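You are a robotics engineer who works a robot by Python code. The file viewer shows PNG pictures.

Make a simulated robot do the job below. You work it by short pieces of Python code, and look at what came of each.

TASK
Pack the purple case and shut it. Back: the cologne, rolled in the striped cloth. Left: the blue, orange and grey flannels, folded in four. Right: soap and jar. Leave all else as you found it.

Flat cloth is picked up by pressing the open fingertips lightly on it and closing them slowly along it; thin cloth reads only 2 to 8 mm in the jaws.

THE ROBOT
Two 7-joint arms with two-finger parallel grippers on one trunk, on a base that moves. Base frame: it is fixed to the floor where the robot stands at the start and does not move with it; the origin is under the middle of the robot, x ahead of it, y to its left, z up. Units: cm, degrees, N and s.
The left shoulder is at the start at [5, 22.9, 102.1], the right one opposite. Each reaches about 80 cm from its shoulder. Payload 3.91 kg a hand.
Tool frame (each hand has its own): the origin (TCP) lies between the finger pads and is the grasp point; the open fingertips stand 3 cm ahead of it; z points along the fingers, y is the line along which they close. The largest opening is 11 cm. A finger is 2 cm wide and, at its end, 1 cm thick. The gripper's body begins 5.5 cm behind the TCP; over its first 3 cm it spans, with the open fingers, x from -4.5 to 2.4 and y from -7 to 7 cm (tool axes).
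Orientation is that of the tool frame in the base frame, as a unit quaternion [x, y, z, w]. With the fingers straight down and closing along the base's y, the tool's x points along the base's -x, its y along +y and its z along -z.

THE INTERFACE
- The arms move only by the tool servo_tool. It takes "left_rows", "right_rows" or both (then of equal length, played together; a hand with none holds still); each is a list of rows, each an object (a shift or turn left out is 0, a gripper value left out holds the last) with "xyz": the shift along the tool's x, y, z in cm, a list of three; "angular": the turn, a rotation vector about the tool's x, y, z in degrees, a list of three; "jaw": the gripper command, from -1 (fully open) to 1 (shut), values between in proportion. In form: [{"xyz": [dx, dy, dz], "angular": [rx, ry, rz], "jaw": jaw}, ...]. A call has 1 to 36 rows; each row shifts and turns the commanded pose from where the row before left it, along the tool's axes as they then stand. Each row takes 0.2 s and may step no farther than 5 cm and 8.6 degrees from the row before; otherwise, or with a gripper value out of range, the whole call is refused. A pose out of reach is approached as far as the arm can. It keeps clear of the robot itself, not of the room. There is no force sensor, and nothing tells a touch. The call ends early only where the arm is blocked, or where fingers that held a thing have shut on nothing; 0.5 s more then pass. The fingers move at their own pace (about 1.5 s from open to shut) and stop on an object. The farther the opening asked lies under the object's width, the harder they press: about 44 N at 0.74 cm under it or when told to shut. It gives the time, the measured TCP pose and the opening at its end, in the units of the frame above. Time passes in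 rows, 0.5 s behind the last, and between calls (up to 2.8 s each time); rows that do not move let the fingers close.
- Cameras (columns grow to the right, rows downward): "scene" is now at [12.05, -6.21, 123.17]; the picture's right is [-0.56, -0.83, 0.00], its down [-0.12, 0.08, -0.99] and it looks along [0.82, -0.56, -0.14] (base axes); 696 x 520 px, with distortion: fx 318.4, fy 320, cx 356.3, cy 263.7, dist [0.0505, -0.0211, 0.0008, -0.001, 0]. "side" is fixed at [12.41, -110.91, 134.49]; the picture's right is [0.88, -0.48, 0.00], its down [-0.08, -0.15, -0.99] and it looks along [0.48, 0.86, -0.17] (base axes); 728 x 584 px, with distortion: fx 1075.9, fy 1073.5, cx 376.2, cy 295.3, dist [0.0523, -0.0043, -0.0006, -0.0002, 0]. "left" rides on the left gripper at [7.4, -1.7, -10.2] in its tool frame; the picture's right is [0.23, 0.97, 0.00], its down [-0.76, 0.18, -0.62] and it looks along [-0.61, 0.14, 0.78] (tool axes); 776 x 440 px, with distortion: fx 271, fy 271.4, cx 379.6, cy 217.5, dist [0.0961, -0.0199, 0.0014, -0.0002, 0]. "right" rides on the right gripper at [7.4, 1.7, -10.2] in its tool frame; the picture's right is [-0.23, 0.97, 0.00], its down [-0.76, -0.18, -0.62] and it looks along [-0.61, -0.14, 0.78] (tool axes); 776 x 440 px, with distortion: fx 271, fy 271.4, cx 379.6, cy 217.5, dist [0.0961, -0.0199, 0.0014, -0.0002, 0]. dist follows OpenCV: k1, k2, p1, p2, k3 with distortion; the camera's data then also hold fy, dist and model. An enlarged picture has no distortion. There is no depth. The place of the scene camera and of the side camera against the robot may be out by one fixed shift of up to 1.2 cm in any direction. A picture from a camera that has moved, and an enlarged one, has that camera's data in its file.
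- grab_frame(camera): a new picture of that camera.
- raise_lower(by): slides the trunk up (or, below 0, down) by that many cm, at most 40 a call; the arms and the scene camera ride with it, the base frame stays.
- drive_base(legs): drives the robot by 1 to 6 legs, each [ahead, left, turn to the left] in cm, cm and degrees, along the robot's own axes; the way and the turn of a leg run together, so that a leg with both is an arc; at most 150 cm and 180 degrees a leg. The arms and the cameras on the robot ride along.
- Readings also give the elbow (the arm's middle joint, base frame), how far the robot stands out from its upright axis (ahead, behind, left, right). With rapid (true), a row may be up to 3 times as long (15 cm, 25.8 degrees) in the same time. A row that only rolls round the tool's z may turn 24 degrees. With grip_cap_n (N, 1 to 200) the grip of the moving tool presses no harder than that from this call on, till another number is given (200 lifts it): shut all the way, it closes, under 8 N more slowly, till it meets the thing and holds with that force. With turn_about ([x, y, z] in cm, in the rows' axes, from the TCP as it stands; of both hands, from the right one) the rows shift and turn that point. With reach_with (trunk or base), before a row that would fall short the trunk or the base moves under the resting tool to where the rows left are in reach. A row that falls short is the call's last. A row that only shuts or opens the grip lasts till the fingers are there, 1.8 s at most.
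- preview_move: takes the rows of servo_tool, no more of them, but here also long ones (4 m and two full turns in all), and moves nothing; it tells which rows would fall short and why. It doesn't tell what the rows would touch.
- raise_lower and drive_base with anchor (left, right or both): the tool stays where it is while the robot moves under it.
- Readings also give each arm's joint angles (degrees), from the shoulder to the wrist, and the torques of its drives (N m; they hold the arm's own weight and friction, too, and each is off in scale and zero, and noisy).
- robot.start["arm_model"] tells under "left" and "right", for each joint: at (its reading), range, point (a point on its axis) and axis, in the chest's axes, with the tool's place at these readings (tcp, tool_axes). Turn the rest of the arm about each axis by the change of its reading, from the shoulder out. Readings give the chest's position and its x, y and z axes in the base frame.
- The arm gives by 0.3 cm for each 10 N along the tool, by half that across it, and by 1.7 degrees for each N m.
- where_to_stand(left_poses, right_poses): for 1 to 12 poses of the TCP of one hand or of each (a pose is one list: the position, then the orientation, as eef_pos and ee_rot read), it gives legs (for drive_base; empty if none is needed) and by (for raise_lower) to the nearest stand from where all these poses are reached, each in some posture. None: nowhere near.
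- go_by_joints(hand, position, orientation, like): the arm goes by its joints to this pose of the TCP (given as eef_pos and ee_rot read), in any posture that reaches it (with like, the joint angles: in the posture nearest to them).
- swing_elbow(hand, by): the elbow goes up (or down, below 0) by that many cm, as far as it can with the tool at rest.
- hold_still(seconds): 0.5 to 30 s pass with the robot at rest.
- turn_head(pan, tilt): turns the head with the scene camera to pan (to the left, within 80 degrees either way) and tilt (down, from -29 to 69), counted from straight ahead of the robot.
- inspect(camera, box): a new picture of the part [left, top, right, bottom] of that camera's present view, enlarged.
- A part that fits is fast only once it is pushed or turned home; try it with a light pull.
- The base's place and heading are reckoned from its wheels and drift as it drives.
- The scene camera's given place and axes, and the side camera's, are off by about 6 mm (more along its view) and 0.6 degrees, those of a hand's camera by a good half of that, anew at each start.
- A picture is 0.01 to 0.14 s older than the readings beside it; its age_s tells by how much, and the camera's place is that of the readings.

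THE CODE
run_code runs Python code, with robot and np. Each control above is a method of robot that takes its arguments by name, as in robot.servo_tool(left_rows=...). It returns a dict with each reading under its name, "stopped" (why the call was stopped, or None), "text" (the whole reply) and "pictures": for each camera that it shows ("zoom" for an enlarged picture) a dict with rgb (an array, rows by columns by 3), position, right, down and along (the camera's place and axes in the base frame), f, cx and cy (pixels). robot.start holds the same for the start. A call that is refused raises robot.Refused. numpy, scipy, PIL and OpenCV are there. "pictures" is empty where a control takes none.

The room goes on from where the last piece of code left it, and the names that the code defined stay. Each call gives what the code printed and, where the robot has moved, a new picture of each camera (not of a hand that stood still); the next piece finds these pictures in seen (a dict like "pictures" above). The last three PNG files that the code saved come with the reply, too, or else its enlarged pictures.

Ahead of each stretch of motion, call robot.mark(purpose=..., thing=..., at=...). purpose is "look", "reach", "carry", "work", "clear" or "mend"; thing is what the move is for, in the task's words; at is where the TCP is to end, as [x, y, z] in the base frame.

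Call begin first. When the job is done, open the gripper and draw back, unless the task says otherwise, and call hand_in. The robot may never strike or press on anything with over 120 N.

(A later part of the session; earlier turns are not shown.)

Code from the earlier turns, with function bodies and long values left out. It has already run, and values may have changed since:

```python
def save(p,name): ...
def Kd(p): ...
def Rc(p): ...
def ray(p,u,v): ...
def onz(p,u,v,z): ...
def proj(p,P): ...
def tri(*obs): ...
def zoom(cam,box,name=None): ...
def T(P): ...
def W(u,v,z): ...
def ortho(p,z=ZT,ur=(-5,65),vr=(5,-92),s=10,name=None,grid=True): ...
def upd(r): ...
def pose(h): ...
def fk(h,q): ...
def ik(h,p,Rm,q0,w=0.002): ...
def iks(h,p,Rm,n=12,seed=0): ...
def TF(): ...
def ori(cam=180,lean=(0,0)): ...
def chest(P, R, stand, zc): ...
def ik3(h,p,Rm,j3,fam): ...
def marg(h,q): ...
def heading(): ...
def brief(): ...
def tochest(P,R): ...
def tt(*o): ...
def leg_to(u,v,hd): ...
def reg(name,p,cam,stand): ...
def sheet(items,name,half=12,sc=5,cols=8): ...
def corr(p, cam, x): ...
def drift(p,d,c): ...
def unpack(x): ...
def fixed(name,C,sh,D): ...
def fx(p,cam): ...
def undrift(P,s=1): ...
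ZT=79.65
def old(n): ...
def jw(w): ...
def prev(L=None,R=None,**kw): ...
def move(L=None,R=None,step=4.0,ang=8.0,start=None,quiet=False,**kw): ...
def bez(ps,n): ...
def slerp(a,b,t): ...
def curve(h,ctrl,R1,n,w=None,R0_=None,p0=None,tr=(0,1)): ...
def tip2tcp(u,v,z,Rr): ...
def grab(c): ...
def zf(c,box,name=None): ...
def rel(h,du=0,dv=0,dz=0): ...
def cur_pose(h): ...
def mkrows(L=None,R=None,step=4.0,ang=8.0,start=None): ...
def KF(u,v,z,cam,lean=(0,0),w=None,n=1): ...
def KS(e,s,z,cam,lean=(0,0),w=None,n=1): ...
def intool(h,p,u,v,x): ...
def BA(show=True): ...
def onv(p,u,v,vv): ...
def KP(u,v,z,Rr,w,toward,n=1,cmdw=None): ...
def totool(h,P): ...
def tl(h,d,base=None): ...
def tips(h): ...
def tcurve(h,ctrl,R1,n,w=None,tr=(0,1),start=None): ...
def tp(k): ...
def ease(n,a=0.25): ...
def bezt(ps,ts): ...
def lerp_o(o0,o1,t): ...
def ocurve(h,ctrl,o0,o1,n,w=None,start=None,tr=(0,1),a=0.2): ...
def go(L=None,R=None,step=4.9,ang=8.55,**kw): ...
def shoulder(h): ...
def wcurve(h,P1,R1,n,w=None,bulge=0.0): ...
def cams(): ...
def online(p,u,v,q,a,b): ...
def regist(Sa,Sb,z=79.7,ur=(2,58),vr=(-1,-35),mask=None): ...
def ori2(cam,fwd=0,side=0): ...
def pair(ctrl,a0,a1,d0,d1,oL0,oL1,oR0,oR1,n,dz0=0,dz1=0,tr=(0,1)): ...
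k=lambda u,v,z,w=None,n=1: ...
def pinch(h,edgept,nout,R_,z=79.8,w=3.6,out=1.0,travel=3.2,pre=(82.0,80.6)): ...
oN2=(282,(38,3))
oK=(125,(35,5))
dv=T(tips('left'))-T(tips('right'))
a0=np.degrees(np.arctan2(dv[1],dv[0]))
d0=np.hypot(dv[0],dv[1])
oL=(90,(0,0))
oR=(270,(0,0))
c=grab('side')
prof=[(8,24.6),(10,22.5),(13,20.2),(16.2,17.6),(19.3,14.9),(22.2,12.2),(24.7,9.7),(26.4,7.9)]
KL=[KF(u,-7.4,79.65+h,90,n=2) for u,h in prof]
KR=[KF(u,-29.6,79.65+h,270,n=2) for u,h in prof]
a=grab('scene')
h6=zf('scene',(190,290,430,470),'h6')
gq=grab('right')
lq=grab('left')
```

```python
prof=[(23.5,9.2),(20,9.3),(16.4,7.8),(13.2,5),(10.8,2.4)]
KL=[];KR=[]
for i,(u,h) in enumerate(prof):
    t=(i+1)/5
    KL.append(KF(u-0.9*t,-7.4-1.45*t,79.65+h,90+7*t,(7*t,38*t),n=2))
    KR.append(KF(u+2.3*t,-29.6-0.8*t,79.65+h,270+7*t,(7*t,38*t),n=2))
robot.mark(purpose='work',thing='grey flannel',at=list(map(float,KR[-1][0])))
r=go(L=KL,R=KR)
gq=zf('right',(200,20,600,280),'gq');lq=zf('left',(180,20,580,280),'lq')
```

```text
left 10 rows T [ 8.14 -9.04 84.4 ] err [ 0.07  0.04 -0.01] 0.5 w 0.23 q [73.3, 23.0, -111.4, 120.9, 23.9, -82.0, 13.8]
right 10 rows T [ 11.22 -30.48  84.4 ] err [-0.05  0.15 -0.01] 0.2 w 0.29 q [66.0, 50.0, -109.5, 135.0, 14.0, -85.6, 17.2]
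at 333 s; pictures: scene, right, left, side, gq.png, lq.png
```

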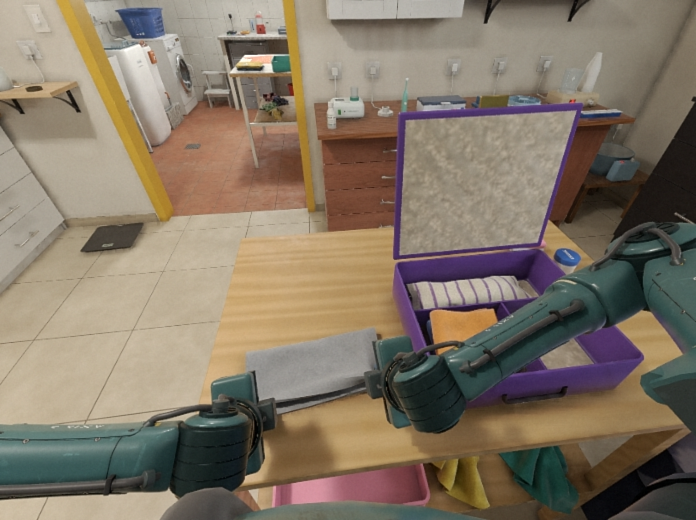

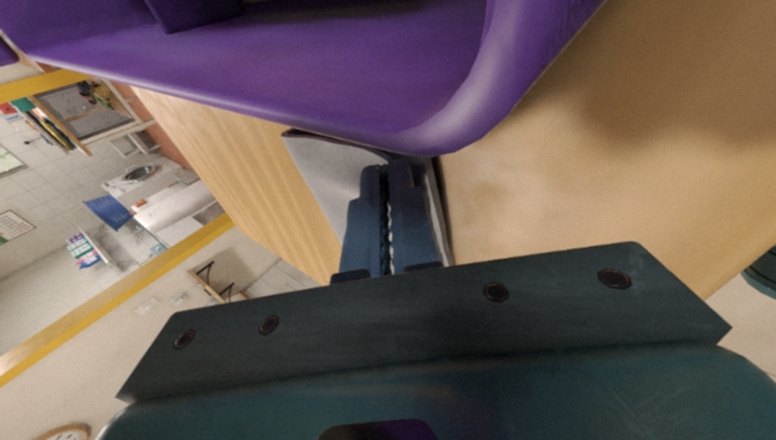

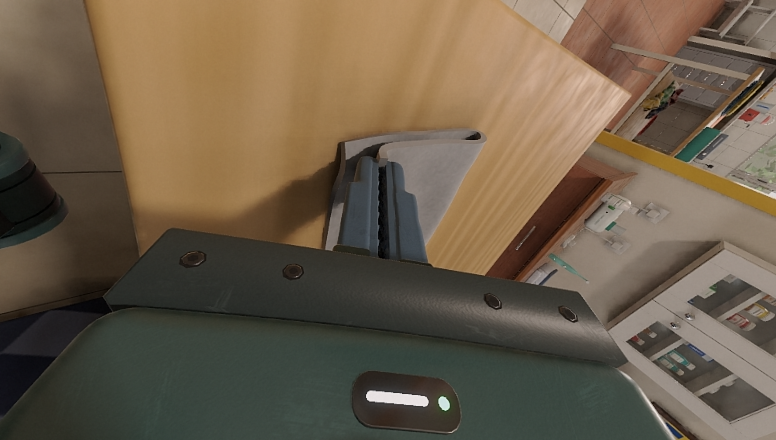

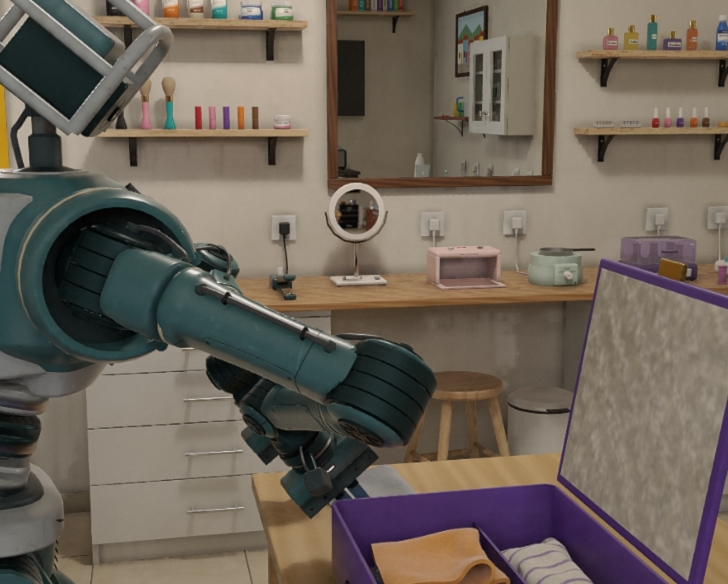

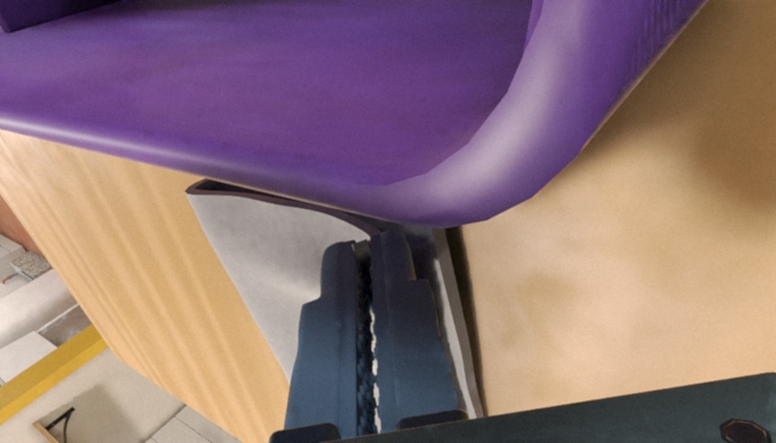

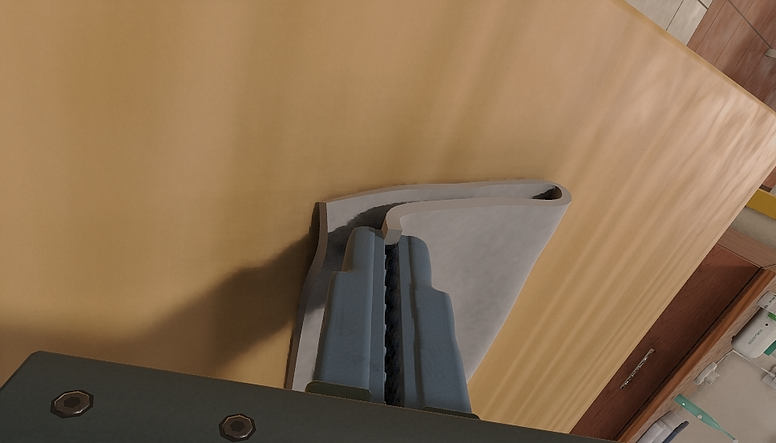

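```python
print('L low',T(onz(lq,322,203,80.15)),'fold',T(onz(lq,570,195,80.6)),T(tips('left')))
print('R edge',T(onz(gq,438,228,80.3)),T(onz(gq,470,400,80.2)),'fold',T(onz(gq,188,190,80.6)),T(tips('right')),T(gq['position']))
a=grab('scene');ortho(a,80.5,(0,40),(5,-45),14,'o1')
```

```text
L low [ 8.41 -7.89 80.15] fold [22.06 -6.78 80.6 ] [ 9.9  -8.85 82.05]
R edge [ 11.66 -30.88  80.3 ] [ 10.44 -23.29  80.2 ] fold [ 24.42 -29.82  80.6 ] [ 13.1  -30.4   82.05] [  5.1  -38.66  91.32]
at 333 s; pictures: o1.png
```

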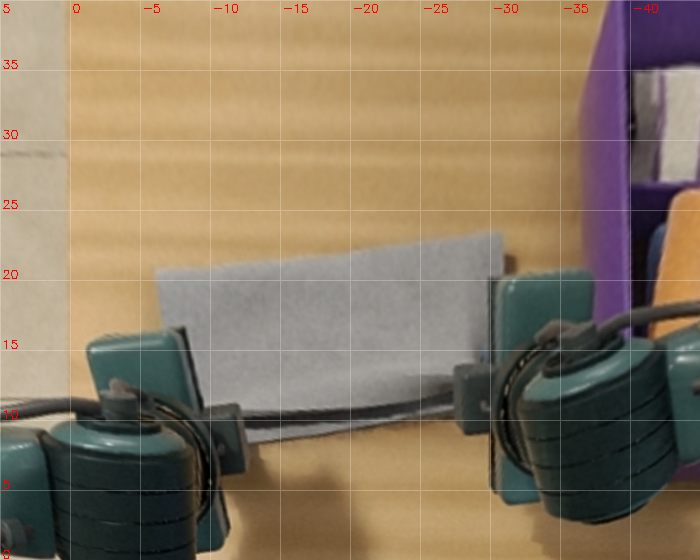

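```python
oLf=(97,(7,38));oRf=(277,(7,38))
def rel(u,v,z,o):
    nn=np.array([0.992,0.126]);p=np.array([u,v]);out=[]
    for d,dz,w,n in [(0.3,0,1.5,4),(0.4,0,None,1),(2.0,0.2,None,2),(3.6,1.0,None,1)]:
        q=p-nn*d;out.append(KF(q[0],q[1],z+dz,o[0],o[1],w=w,n=n))
    return out
KL=rel(9.9,-8.85,81.9,oLf);KR=rel(13.1,-30.4,82.05,oRf)
oS=(187,(-83,9));oP=(80,(-60,20))
KL2=ocurve('left',[(5,-7,88),(8,6,95),(11,15,96)],oLf,oP,16,w=3.0,start=KL[-1])
KR2=ocurve('right',[(8.5,-29.5,90),(12,-20,93),(14.6,-8.5,86.5)],oRf,oS,16,w=4.0,start=KR[-1])
robot.mark(purpose='clear',thing='grey flannel',at=list(map(float,KR[-1][0])))
r=go(L=KL,R=KR)
a=grab('scene');ortho(a,80.5,(0,40),(5,-45),14,'o1')
lq=zf('left',(180,20,580,280),'lq')
```

```text
left 8 rows T [ 4.57 -9.43 85.3 ] err [0.08 0.1  0.04] 0.4 w 1.48 q [71.9, 23.3, -112.1, 127.7, 21.4, -88.3, 16.9]
right 8 rows T [  7.64 -31.01  85.41] err [-0.06  0.07 -0.  ] 0.2 w 1.48 q [63.5, 49.8, -110.5, 141.3, 10.9, -92.4, 19.5]
at 340 s; pictures: scene, right, left, side, o1.png, lq.png
```

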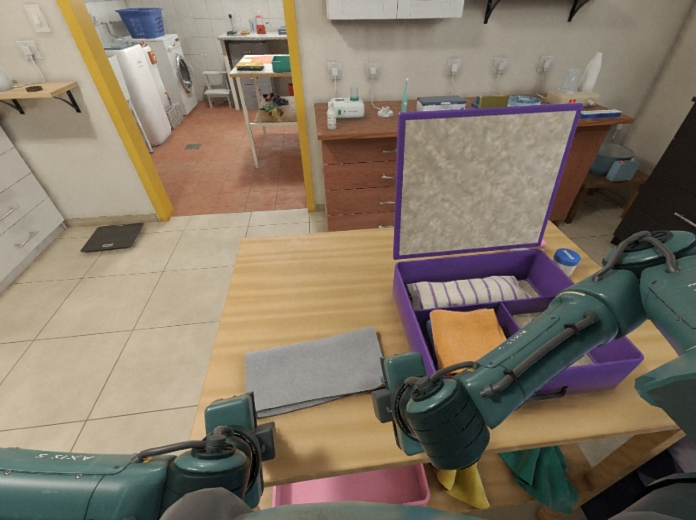

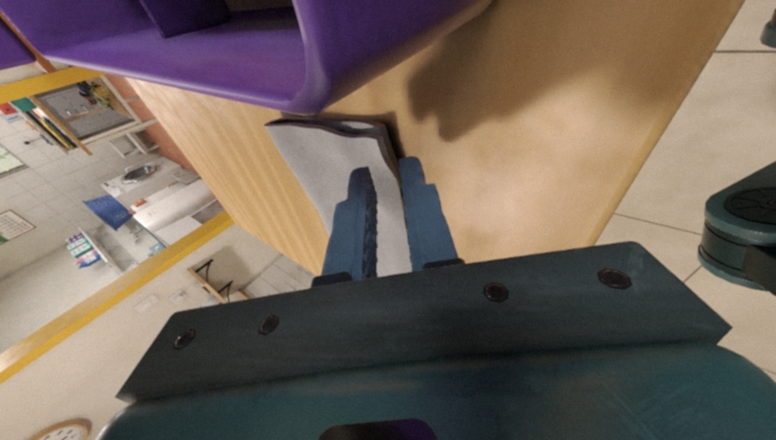

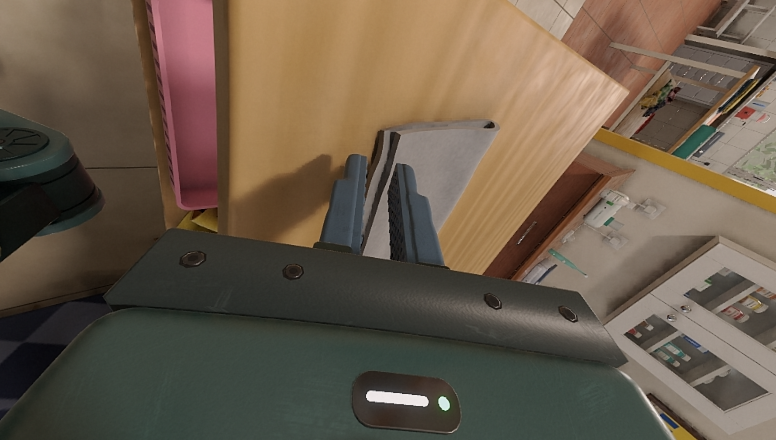

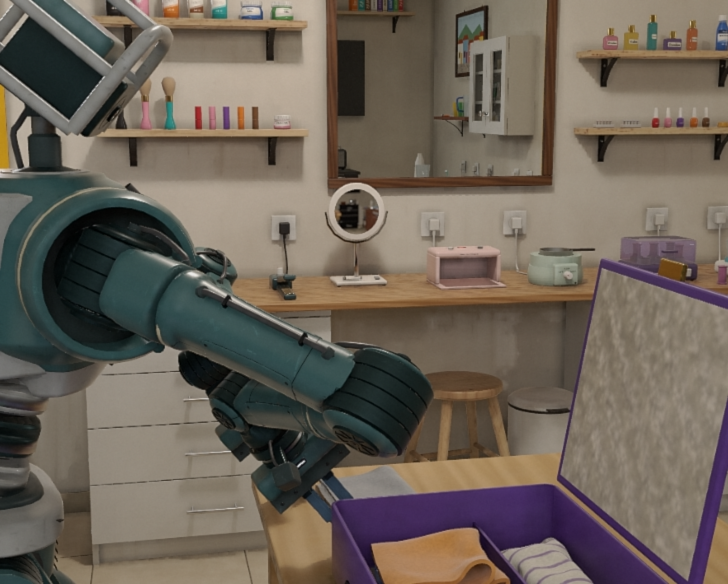

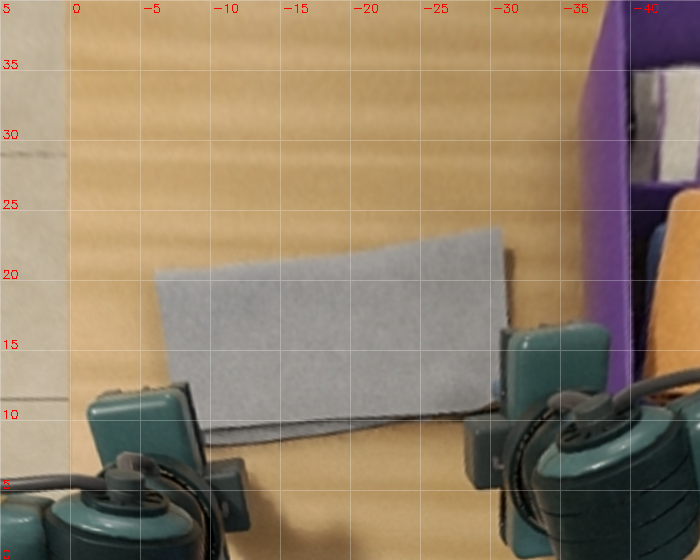

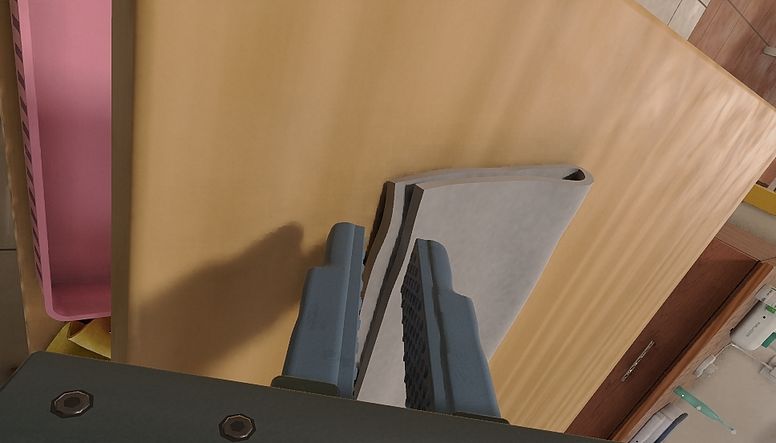

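```python
KL2=ocurve('left',[(6,-8,89),(8,6,95),(11,15,96)],oLf,oP,16,w=3.0)
KR2=ocurve('right',[(10,-29.5,90),(13,-20,92),(14.9,-8.2,85)],oRf,oS,16,w=4.0)
robot.mark(purpose='reach',thing='grey flannel',at=list(map(float,tip2tcp(14.6,-9,80,ori(*oS)))))
r=go(L=KL2,R=KR2)
gq=zf('right',(230,20,570,250),'gq')
```

```text
left 16 rows T [10.57 15.94 98.83] err [0.08 0.05 0.01] 0.3 w 2.99 q [97.1, 62.5, -99.3, 99.8, 106.0, -71.0, -81.3]
right 16 rows T [14.82 -7.6  88.02] err [-0.02  0.13  0.06] 0.1 w 3.98 q [69.3, 1.5, -80.1, 74.1, 65.7, -101.7, 78.4]
at 344 s; pictures: scene, right, left, side, gq.png
```

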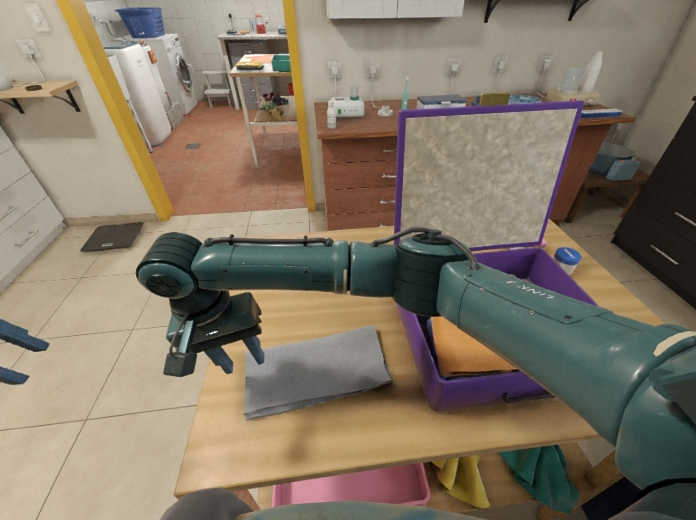

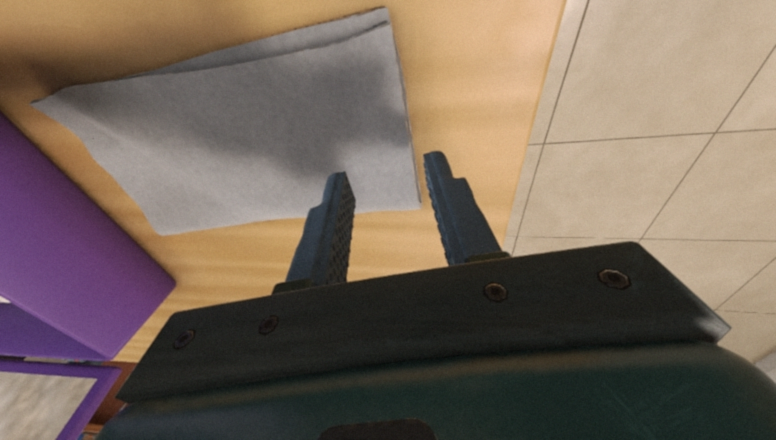

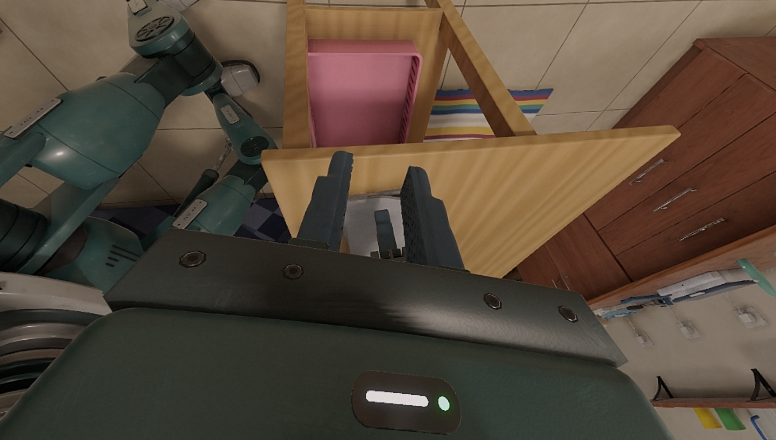

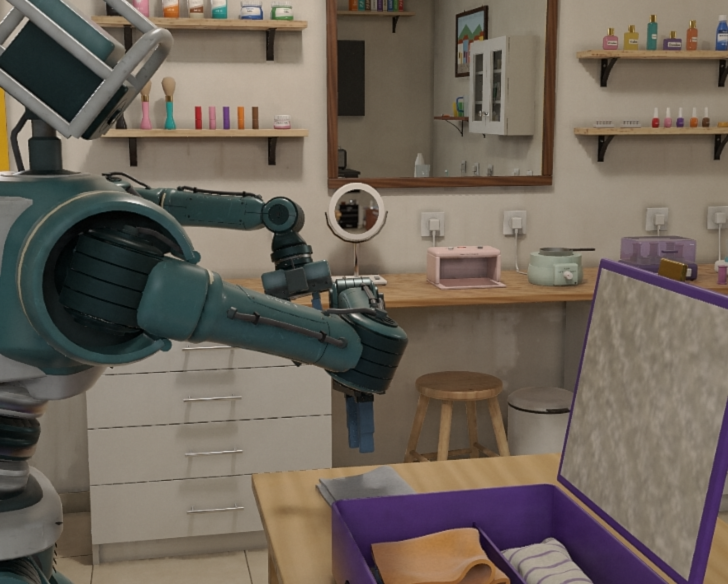

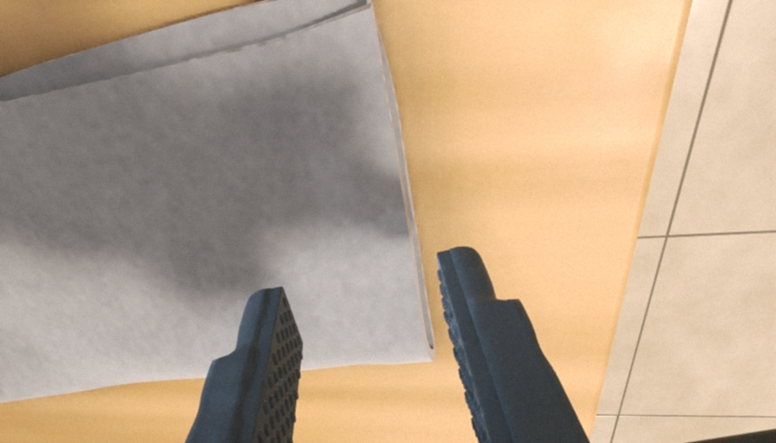

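```python
gf=grab('right')
print([T(onz(gq,x,y,80.5)) for x,y in [(368,8),(390,110),(403,190),(414,262),(432,361)]])
print(T(onz(gf,386,8,80.1)),T(onz(gf,32,102,80.9)),T(onz(gf,162,235,80.9)))
```

```text
[array([ 8.65, -8.28, 80.5 ]), array([11.16, -7.86, 80.5 ]), array([13.52, -7.6 , 80.5 ]), array([16.06, -7.35, 80.5 ]), array([20.41, -6.8 , 80.5 ])]
[ 8.04 -8.42 80.1 ] [ 11.25 -33.08  80.9 ] [ 23.76 -32.24  80.9 ]
at 344 s; pictures: none, as the robot has not moved
```

```python
RS=ori(*oS)
r=go(R=pinch('right',(14.5,-7.5),(-0.12,0.993),RS,z=79.8,w=4.0,out=1.0,travel=3.5,pre=(82.3,80.7)),grip_cap_n=35)
gq=zf('right',(280,80,500,240),'gq')
```

```text
right 14 rows T [14.71 -9.25 83.19] err [-0.05  0.36  0.41] 0.4 w 1.04 q [64.8, 4.2, -83.4, 74.6, 62.4, -96.3, 77.5]
at 347 s; pictures: scene, right, side, gq.png
```

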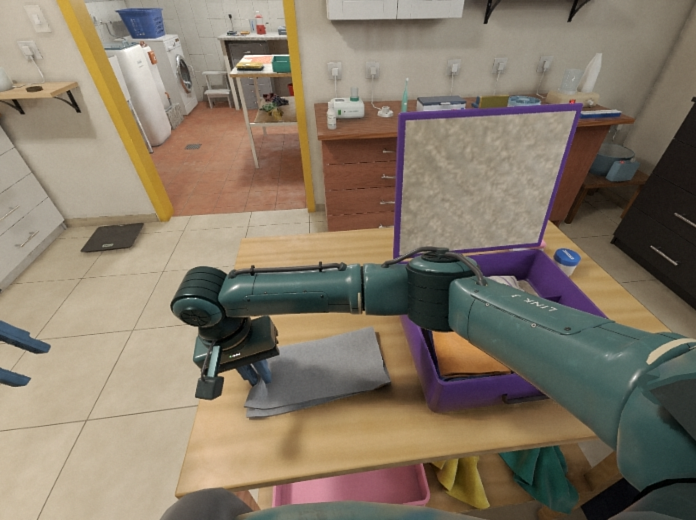

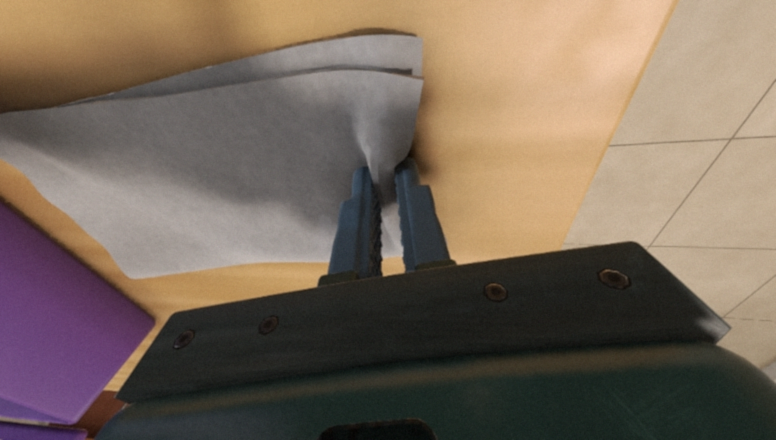

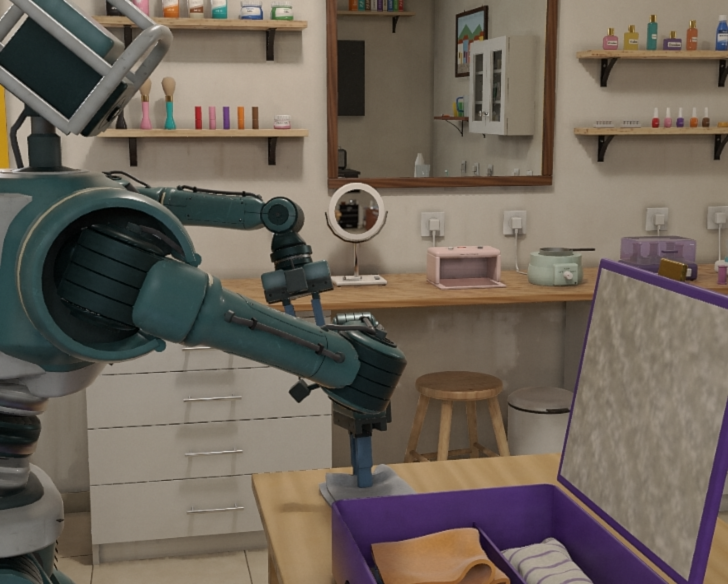

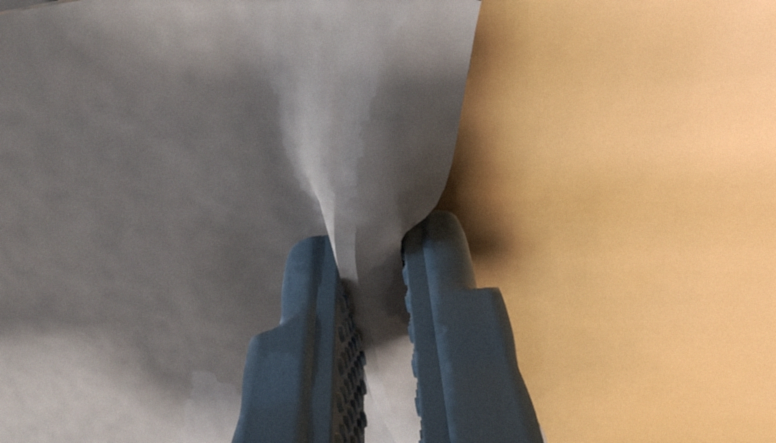

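```python
oD3=ori2(180,-3,-15)
K=ocurve('right',[(15,-11,88),(16,-20,106),(15.5,-32,114.5),(15,-46,113.5),(14.8,-52.5,112)],oS,oD3,22,tr=(0.1,0.8))
robot.mark(purpose='carry',thing='grey flannel',at=list(map(float,K[-1][0])))
r=go(R=K)
h7=zf('scene',(380,170,600,400),'h7');s7=zf('side',(330,230,600,584),'s7');g7=zf('right',(200,20,560,280),'g7')
```

```text
right 22 rows T [ 14.88 -53.16 114.9 ] err [-0.08  0.12  0.01] 0.4 w 1.07 q [88.1, 86.7, -57.0, 106.0, 114.0, -112.6, 43.5]
at 353 s; pictures: scene, right, side, h7.png, s7.png, g7.png
```

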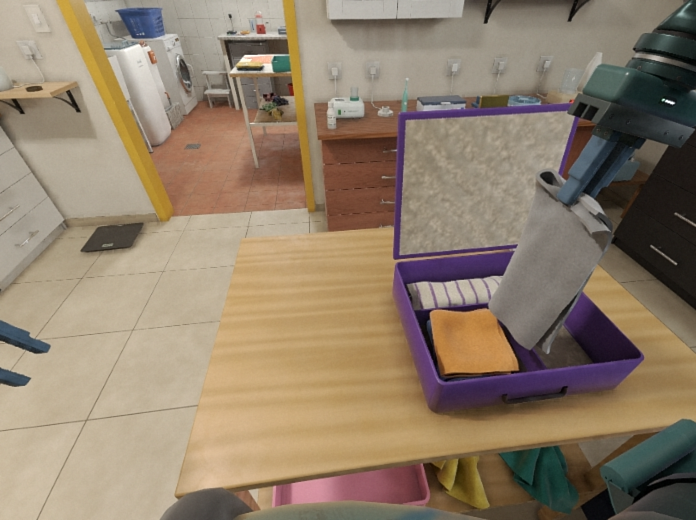

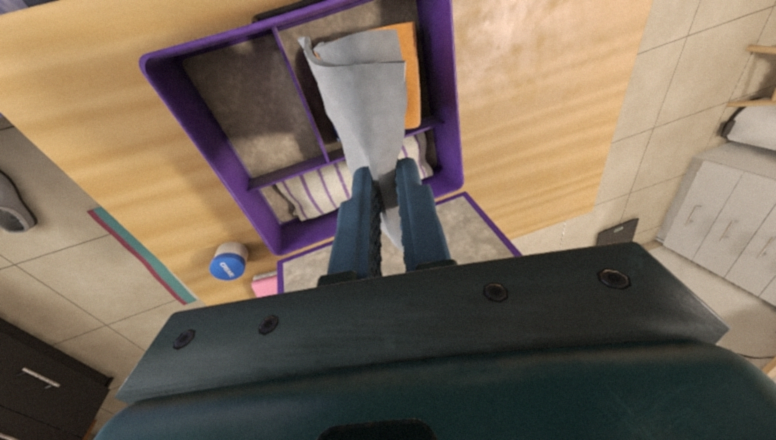

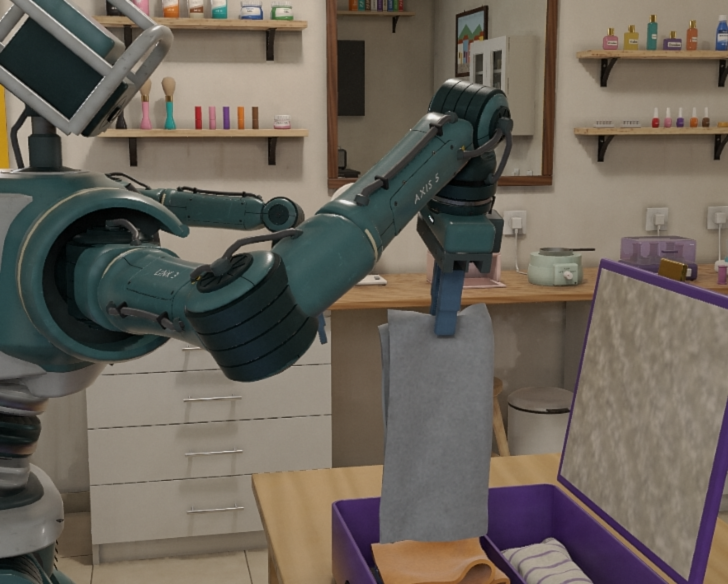

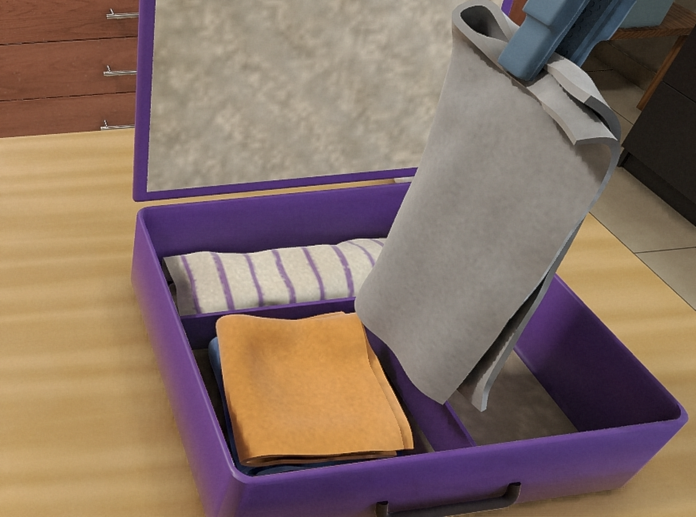

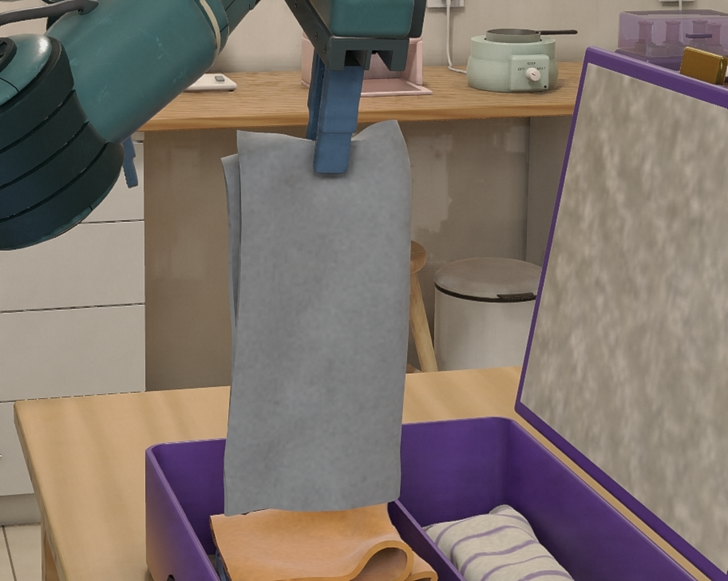

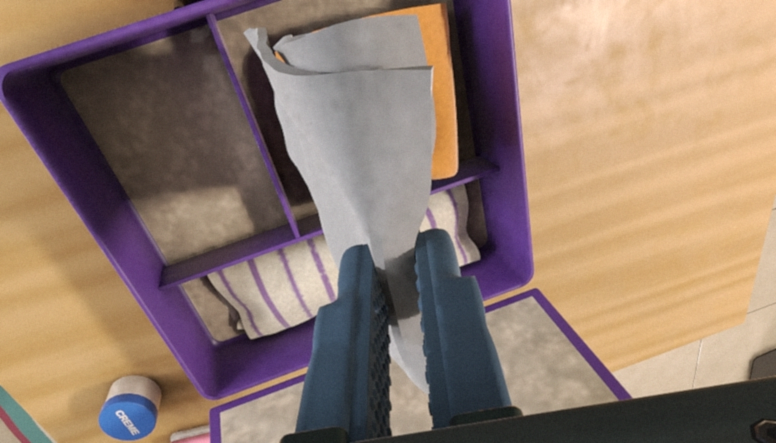

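```python
print('near,right layer',tt((h7,484,409),(s7,226,514),(g7,250,31)))
print('near,left layer',tt((h7,444,403),(g7,278,42)))
print('far',tt((h7,357,305),(s7,399,499)))
print(T(tips('right')))
```

```text
near,right layer (array([  7.8 , -54.66,  90.56]), array([0.14, 0.11, 0.07]))
near,left layer (array([  8.99, -53.1 ,  89.63]), array([0.35, 0.35]))
far (array([ 19.6 , -51.5 ,  88.99]), array([0.37, 0.37]))
[ 14.8 -52.5 112. ]
at 353 s; pictures: none, as the robot has not moved
```

```python
oD4=ori2(178,4,-14)
pts=[(13.4,-51.8,109.6),(13.0,-51.0,107.3),(13.2,-49.2,105.3),(13.5,-46.6,103.0),(13.8,-43.8,100.5),(14.1,-41,97.9),(14.3,-38.4,95.3)]
K=[]
for i,p in enumerate(pts):
    Q=lerp_o(oD3,oD4,min(1,(i+1)/1.0));K.append((tip2tcp(*p,Q),Q,None,3 if i==0 else 2))
robot.mark(purpose='work',thing='grey flannel',at=list(map(float,K[-1][0])))
r=go(R=K)
h7=zf('scene',(390,260,560,400),'h7');s7=zf('side',(330,400,560,584),'s7');g7=zf('right',(60,20,460,300),'g7')
```

```text
right 15 rows T [ 13.99 -38.98  98.21] err [-0.08  0.14  0.01] 0.2 w 1.07 q [75.0, 78.4, -75.1, 128.8, 89.5, -77.4, 67.4]
at 357 s; pictures: scene, right, side, h7.png, s7.png, g7.png
```

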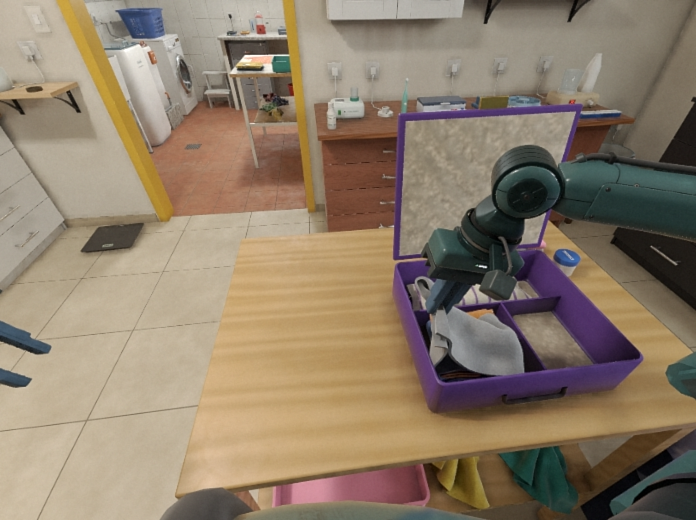

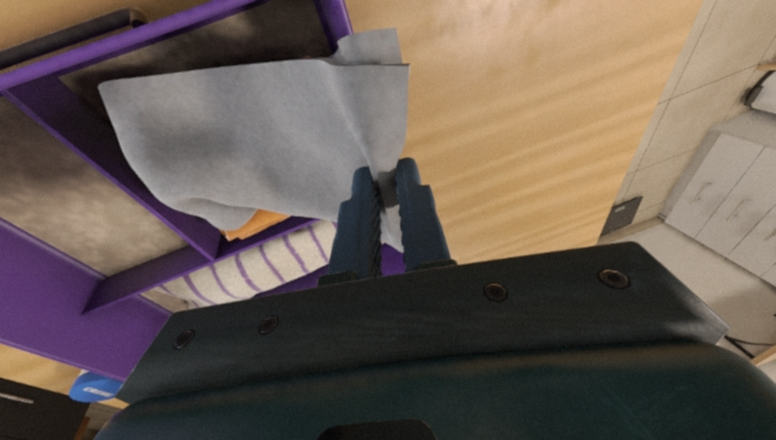

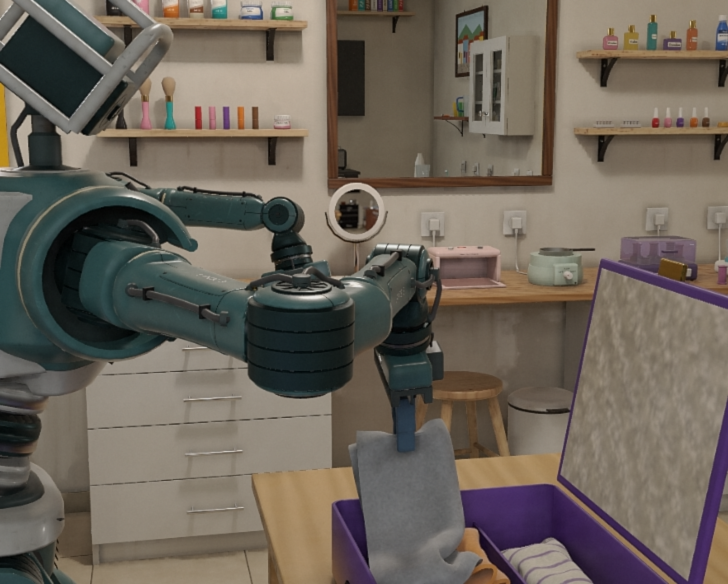

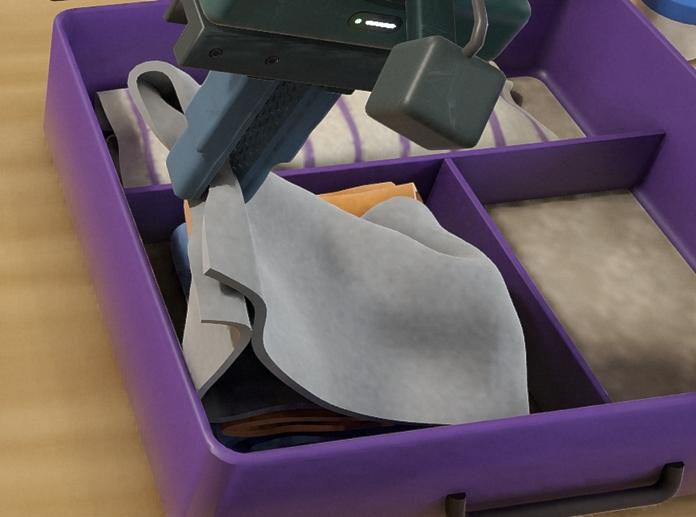

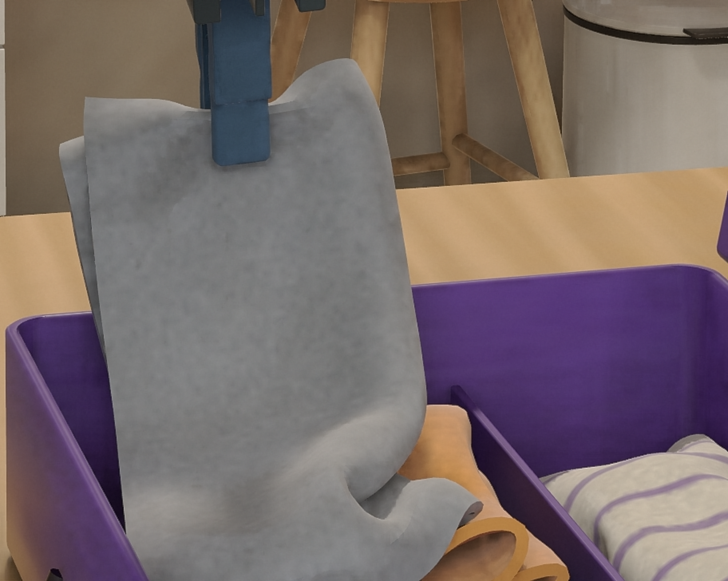

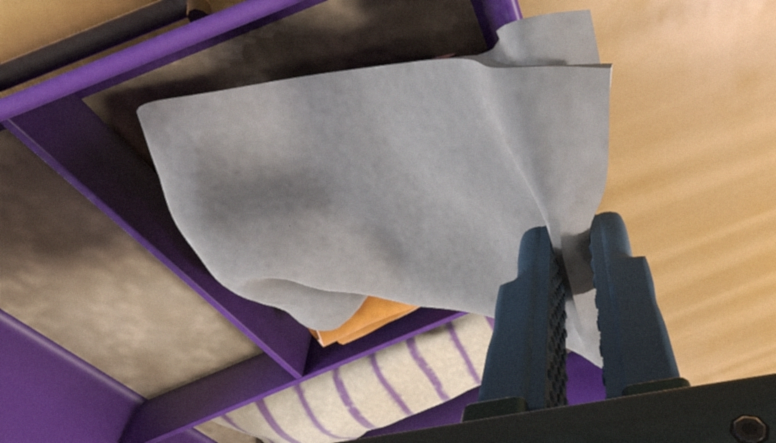

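```python
h8=zf('scene',(425,295,540,385),'h8');g8=zf('right',(80,50,300,260),'g8');s8=zf('side',(350,500,520,584),'s8')
```

```text
at 357 s; pictures: h8.png, g8.png, s8.png
```

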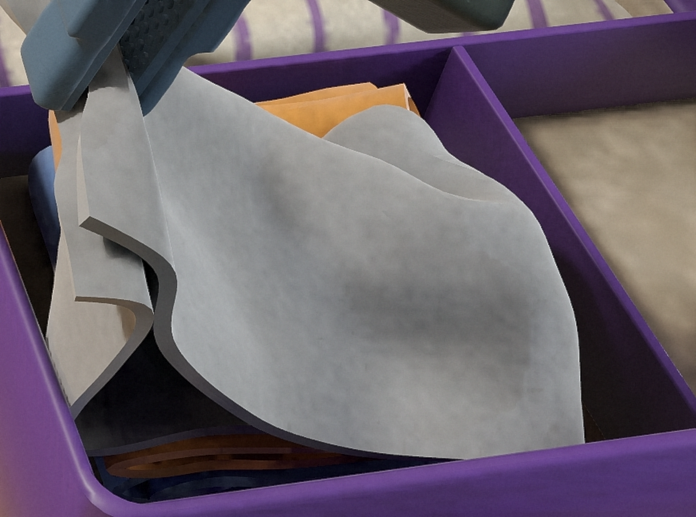

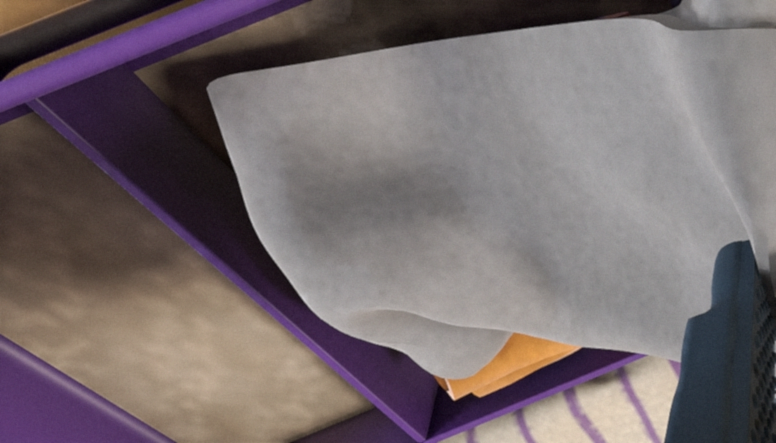

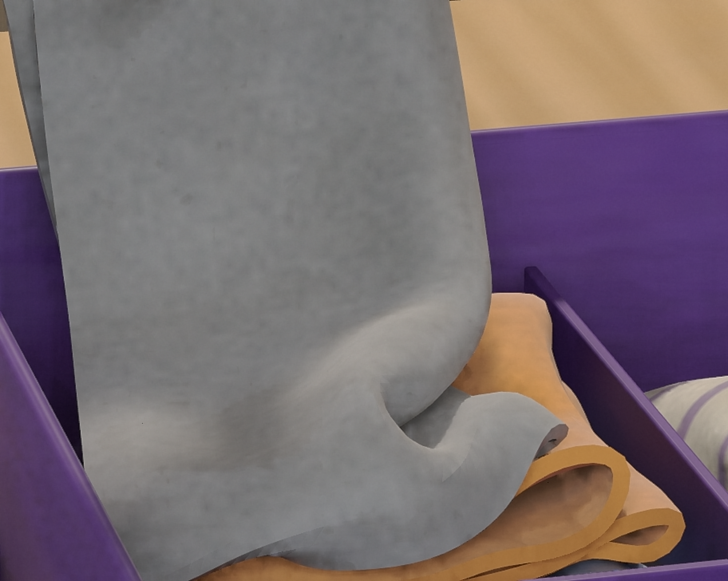

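```python
print('near corner',T(onz(g8,208,85,84)),'far',tt((h8,405,108),(s8,560,430)))
K=ocurve('right',[(14.3,-41,102),(14.3,-46,110),(14.3,-52,112),(14.3,-54.6,110.5)],oD4,oD4,13)
robot.mark(purpose='mend',thing='grey flannel',at=list(map(float,K[-1][0])))
r=go(R=K)
h7=zf('scene',(380,170,600,400),'h7');s7=zf('side',(330,230,600,584),'s7');g7=zf('right',(200,20,560,280),'g7')
```

```text
near corner [  7.56 -53.07  84.  ] far (array([ 19.23, -52.02,  86.6 ]), array([0.09, 0.09]))
right 13 rows T [ 13.9  -55.21 113.39] err [-0.17  0.11 -0.01] 0.2 w 1.07 q [90.2, 95.6, -61.2, 112.4, 110.9, -104.8, 40.4]
at 361 s; pictures: scene, right, side, h7.png, s7.png, g7.png
```

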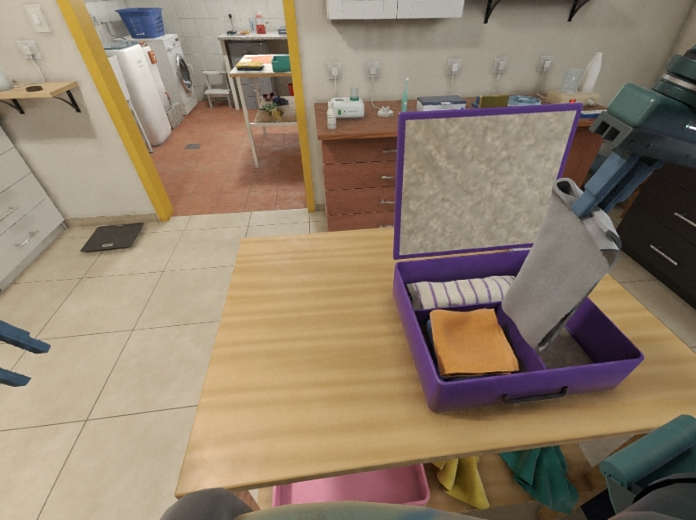

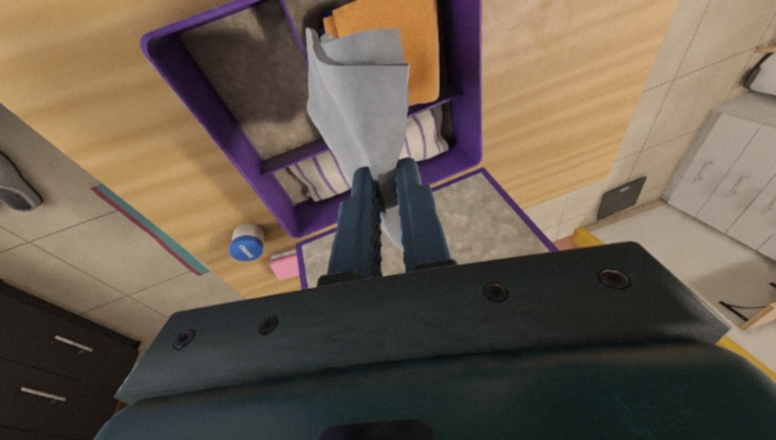

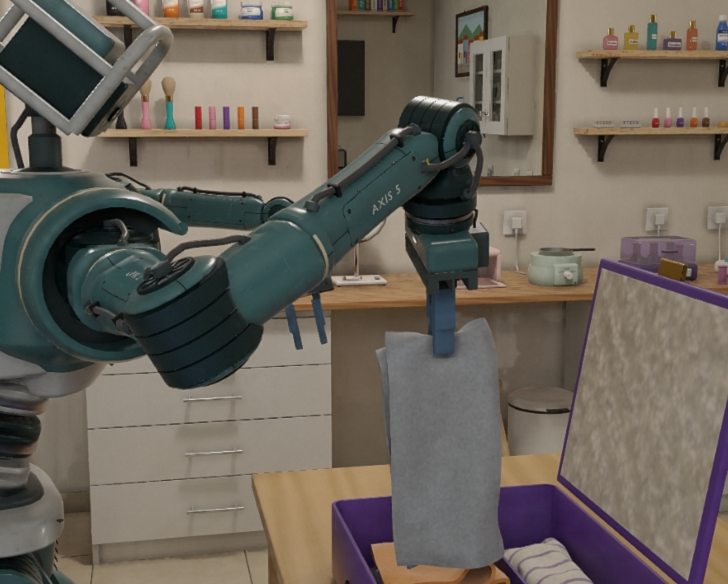

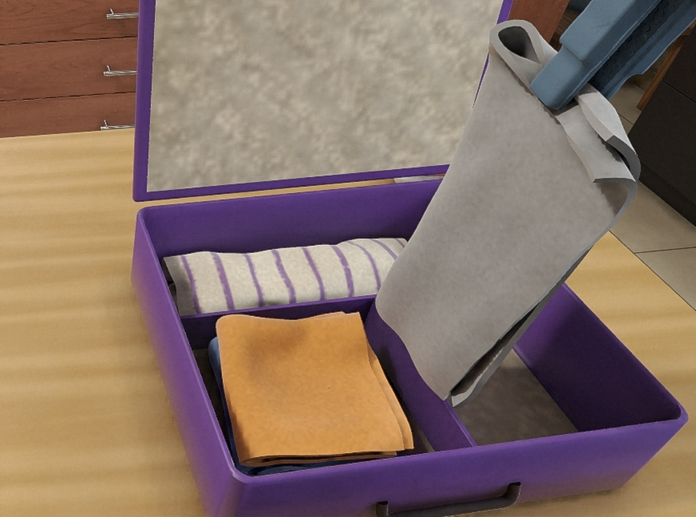

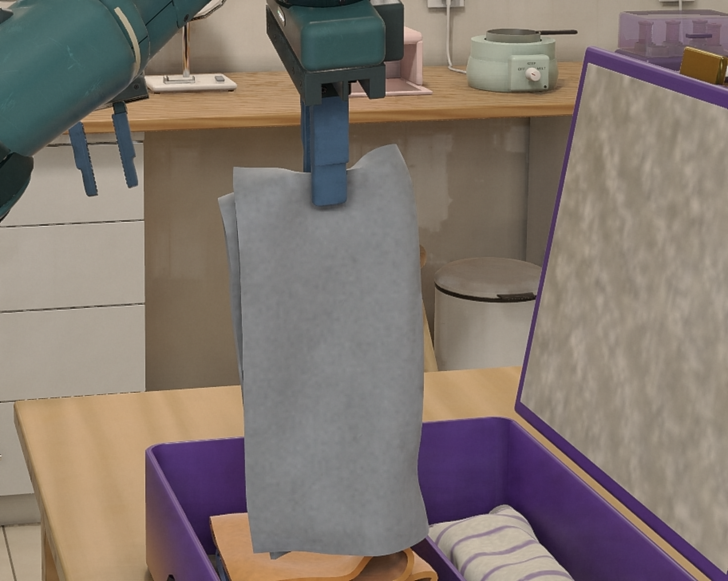

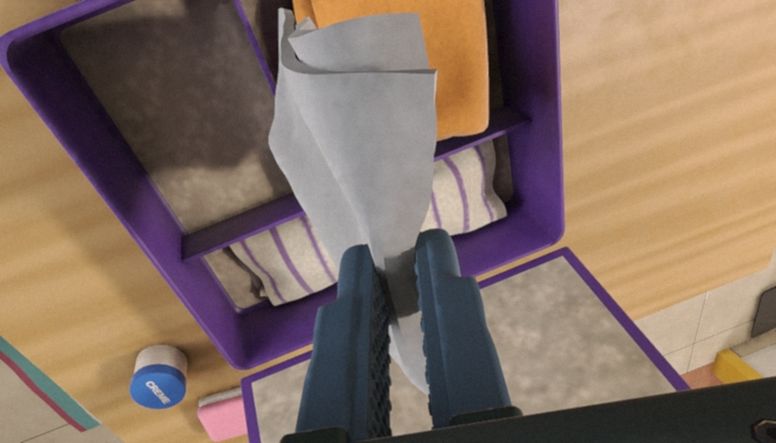

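```python
print('near,right layer',tt((h7,455,405),(s7,252,552),(g7,281,12)))
print('near,left layer',tt((h7,449,402),(s7,272,558)))
print('far',tt((h7,377,305),(s7,427,536)))
```

```text
near,right layer (array([  9.52, -54.66,  88.04]), array([0.41, 0.22, 0.21]))
near,left layer (array([ 10.62, -54.84,  87.46]), array([0.01, 0.01]))
far (array([ 20.66, -54.14,  87.48]), array([0.37, 0.37]))
at 361 s; pictures: none, as the robot has not moved
```

```python
pts=[(14.1,-53.8,108.3),(14.0,-51.2,106.5),(14.0,-47.6,104.6),(14.1,-44.1,102.3),(14.2,-41.0,99.8),(14.3,-38.9,97.4),(14.4,-38.0,95.2)]
Q=ori(*oD4);K=[(tip2tcp(*p,Q),Q,None,2) for p in pts]
robot.mark(purpose='work',thing='grey flannel',at=list(map(float,K[-1][0])))
r=go(R=K)
h8=zf('scene',(415,285,540,385),'h8');g8=zf('right',(60,20,460,300),'g8');s8=zf('side',(330,400,560,584),'s8')
```

```text
right 14 rows T [ 14.01 -38.6   98.14] err [-0.16  0.11  0.04] 0.2 w 1.07 q [77.1, 77.7, -77.3, 128.7, 89.4, -77.2, 68.2]
at 365 s; pictures: scene, right, side, h8.png, g8.png, s8.png
```

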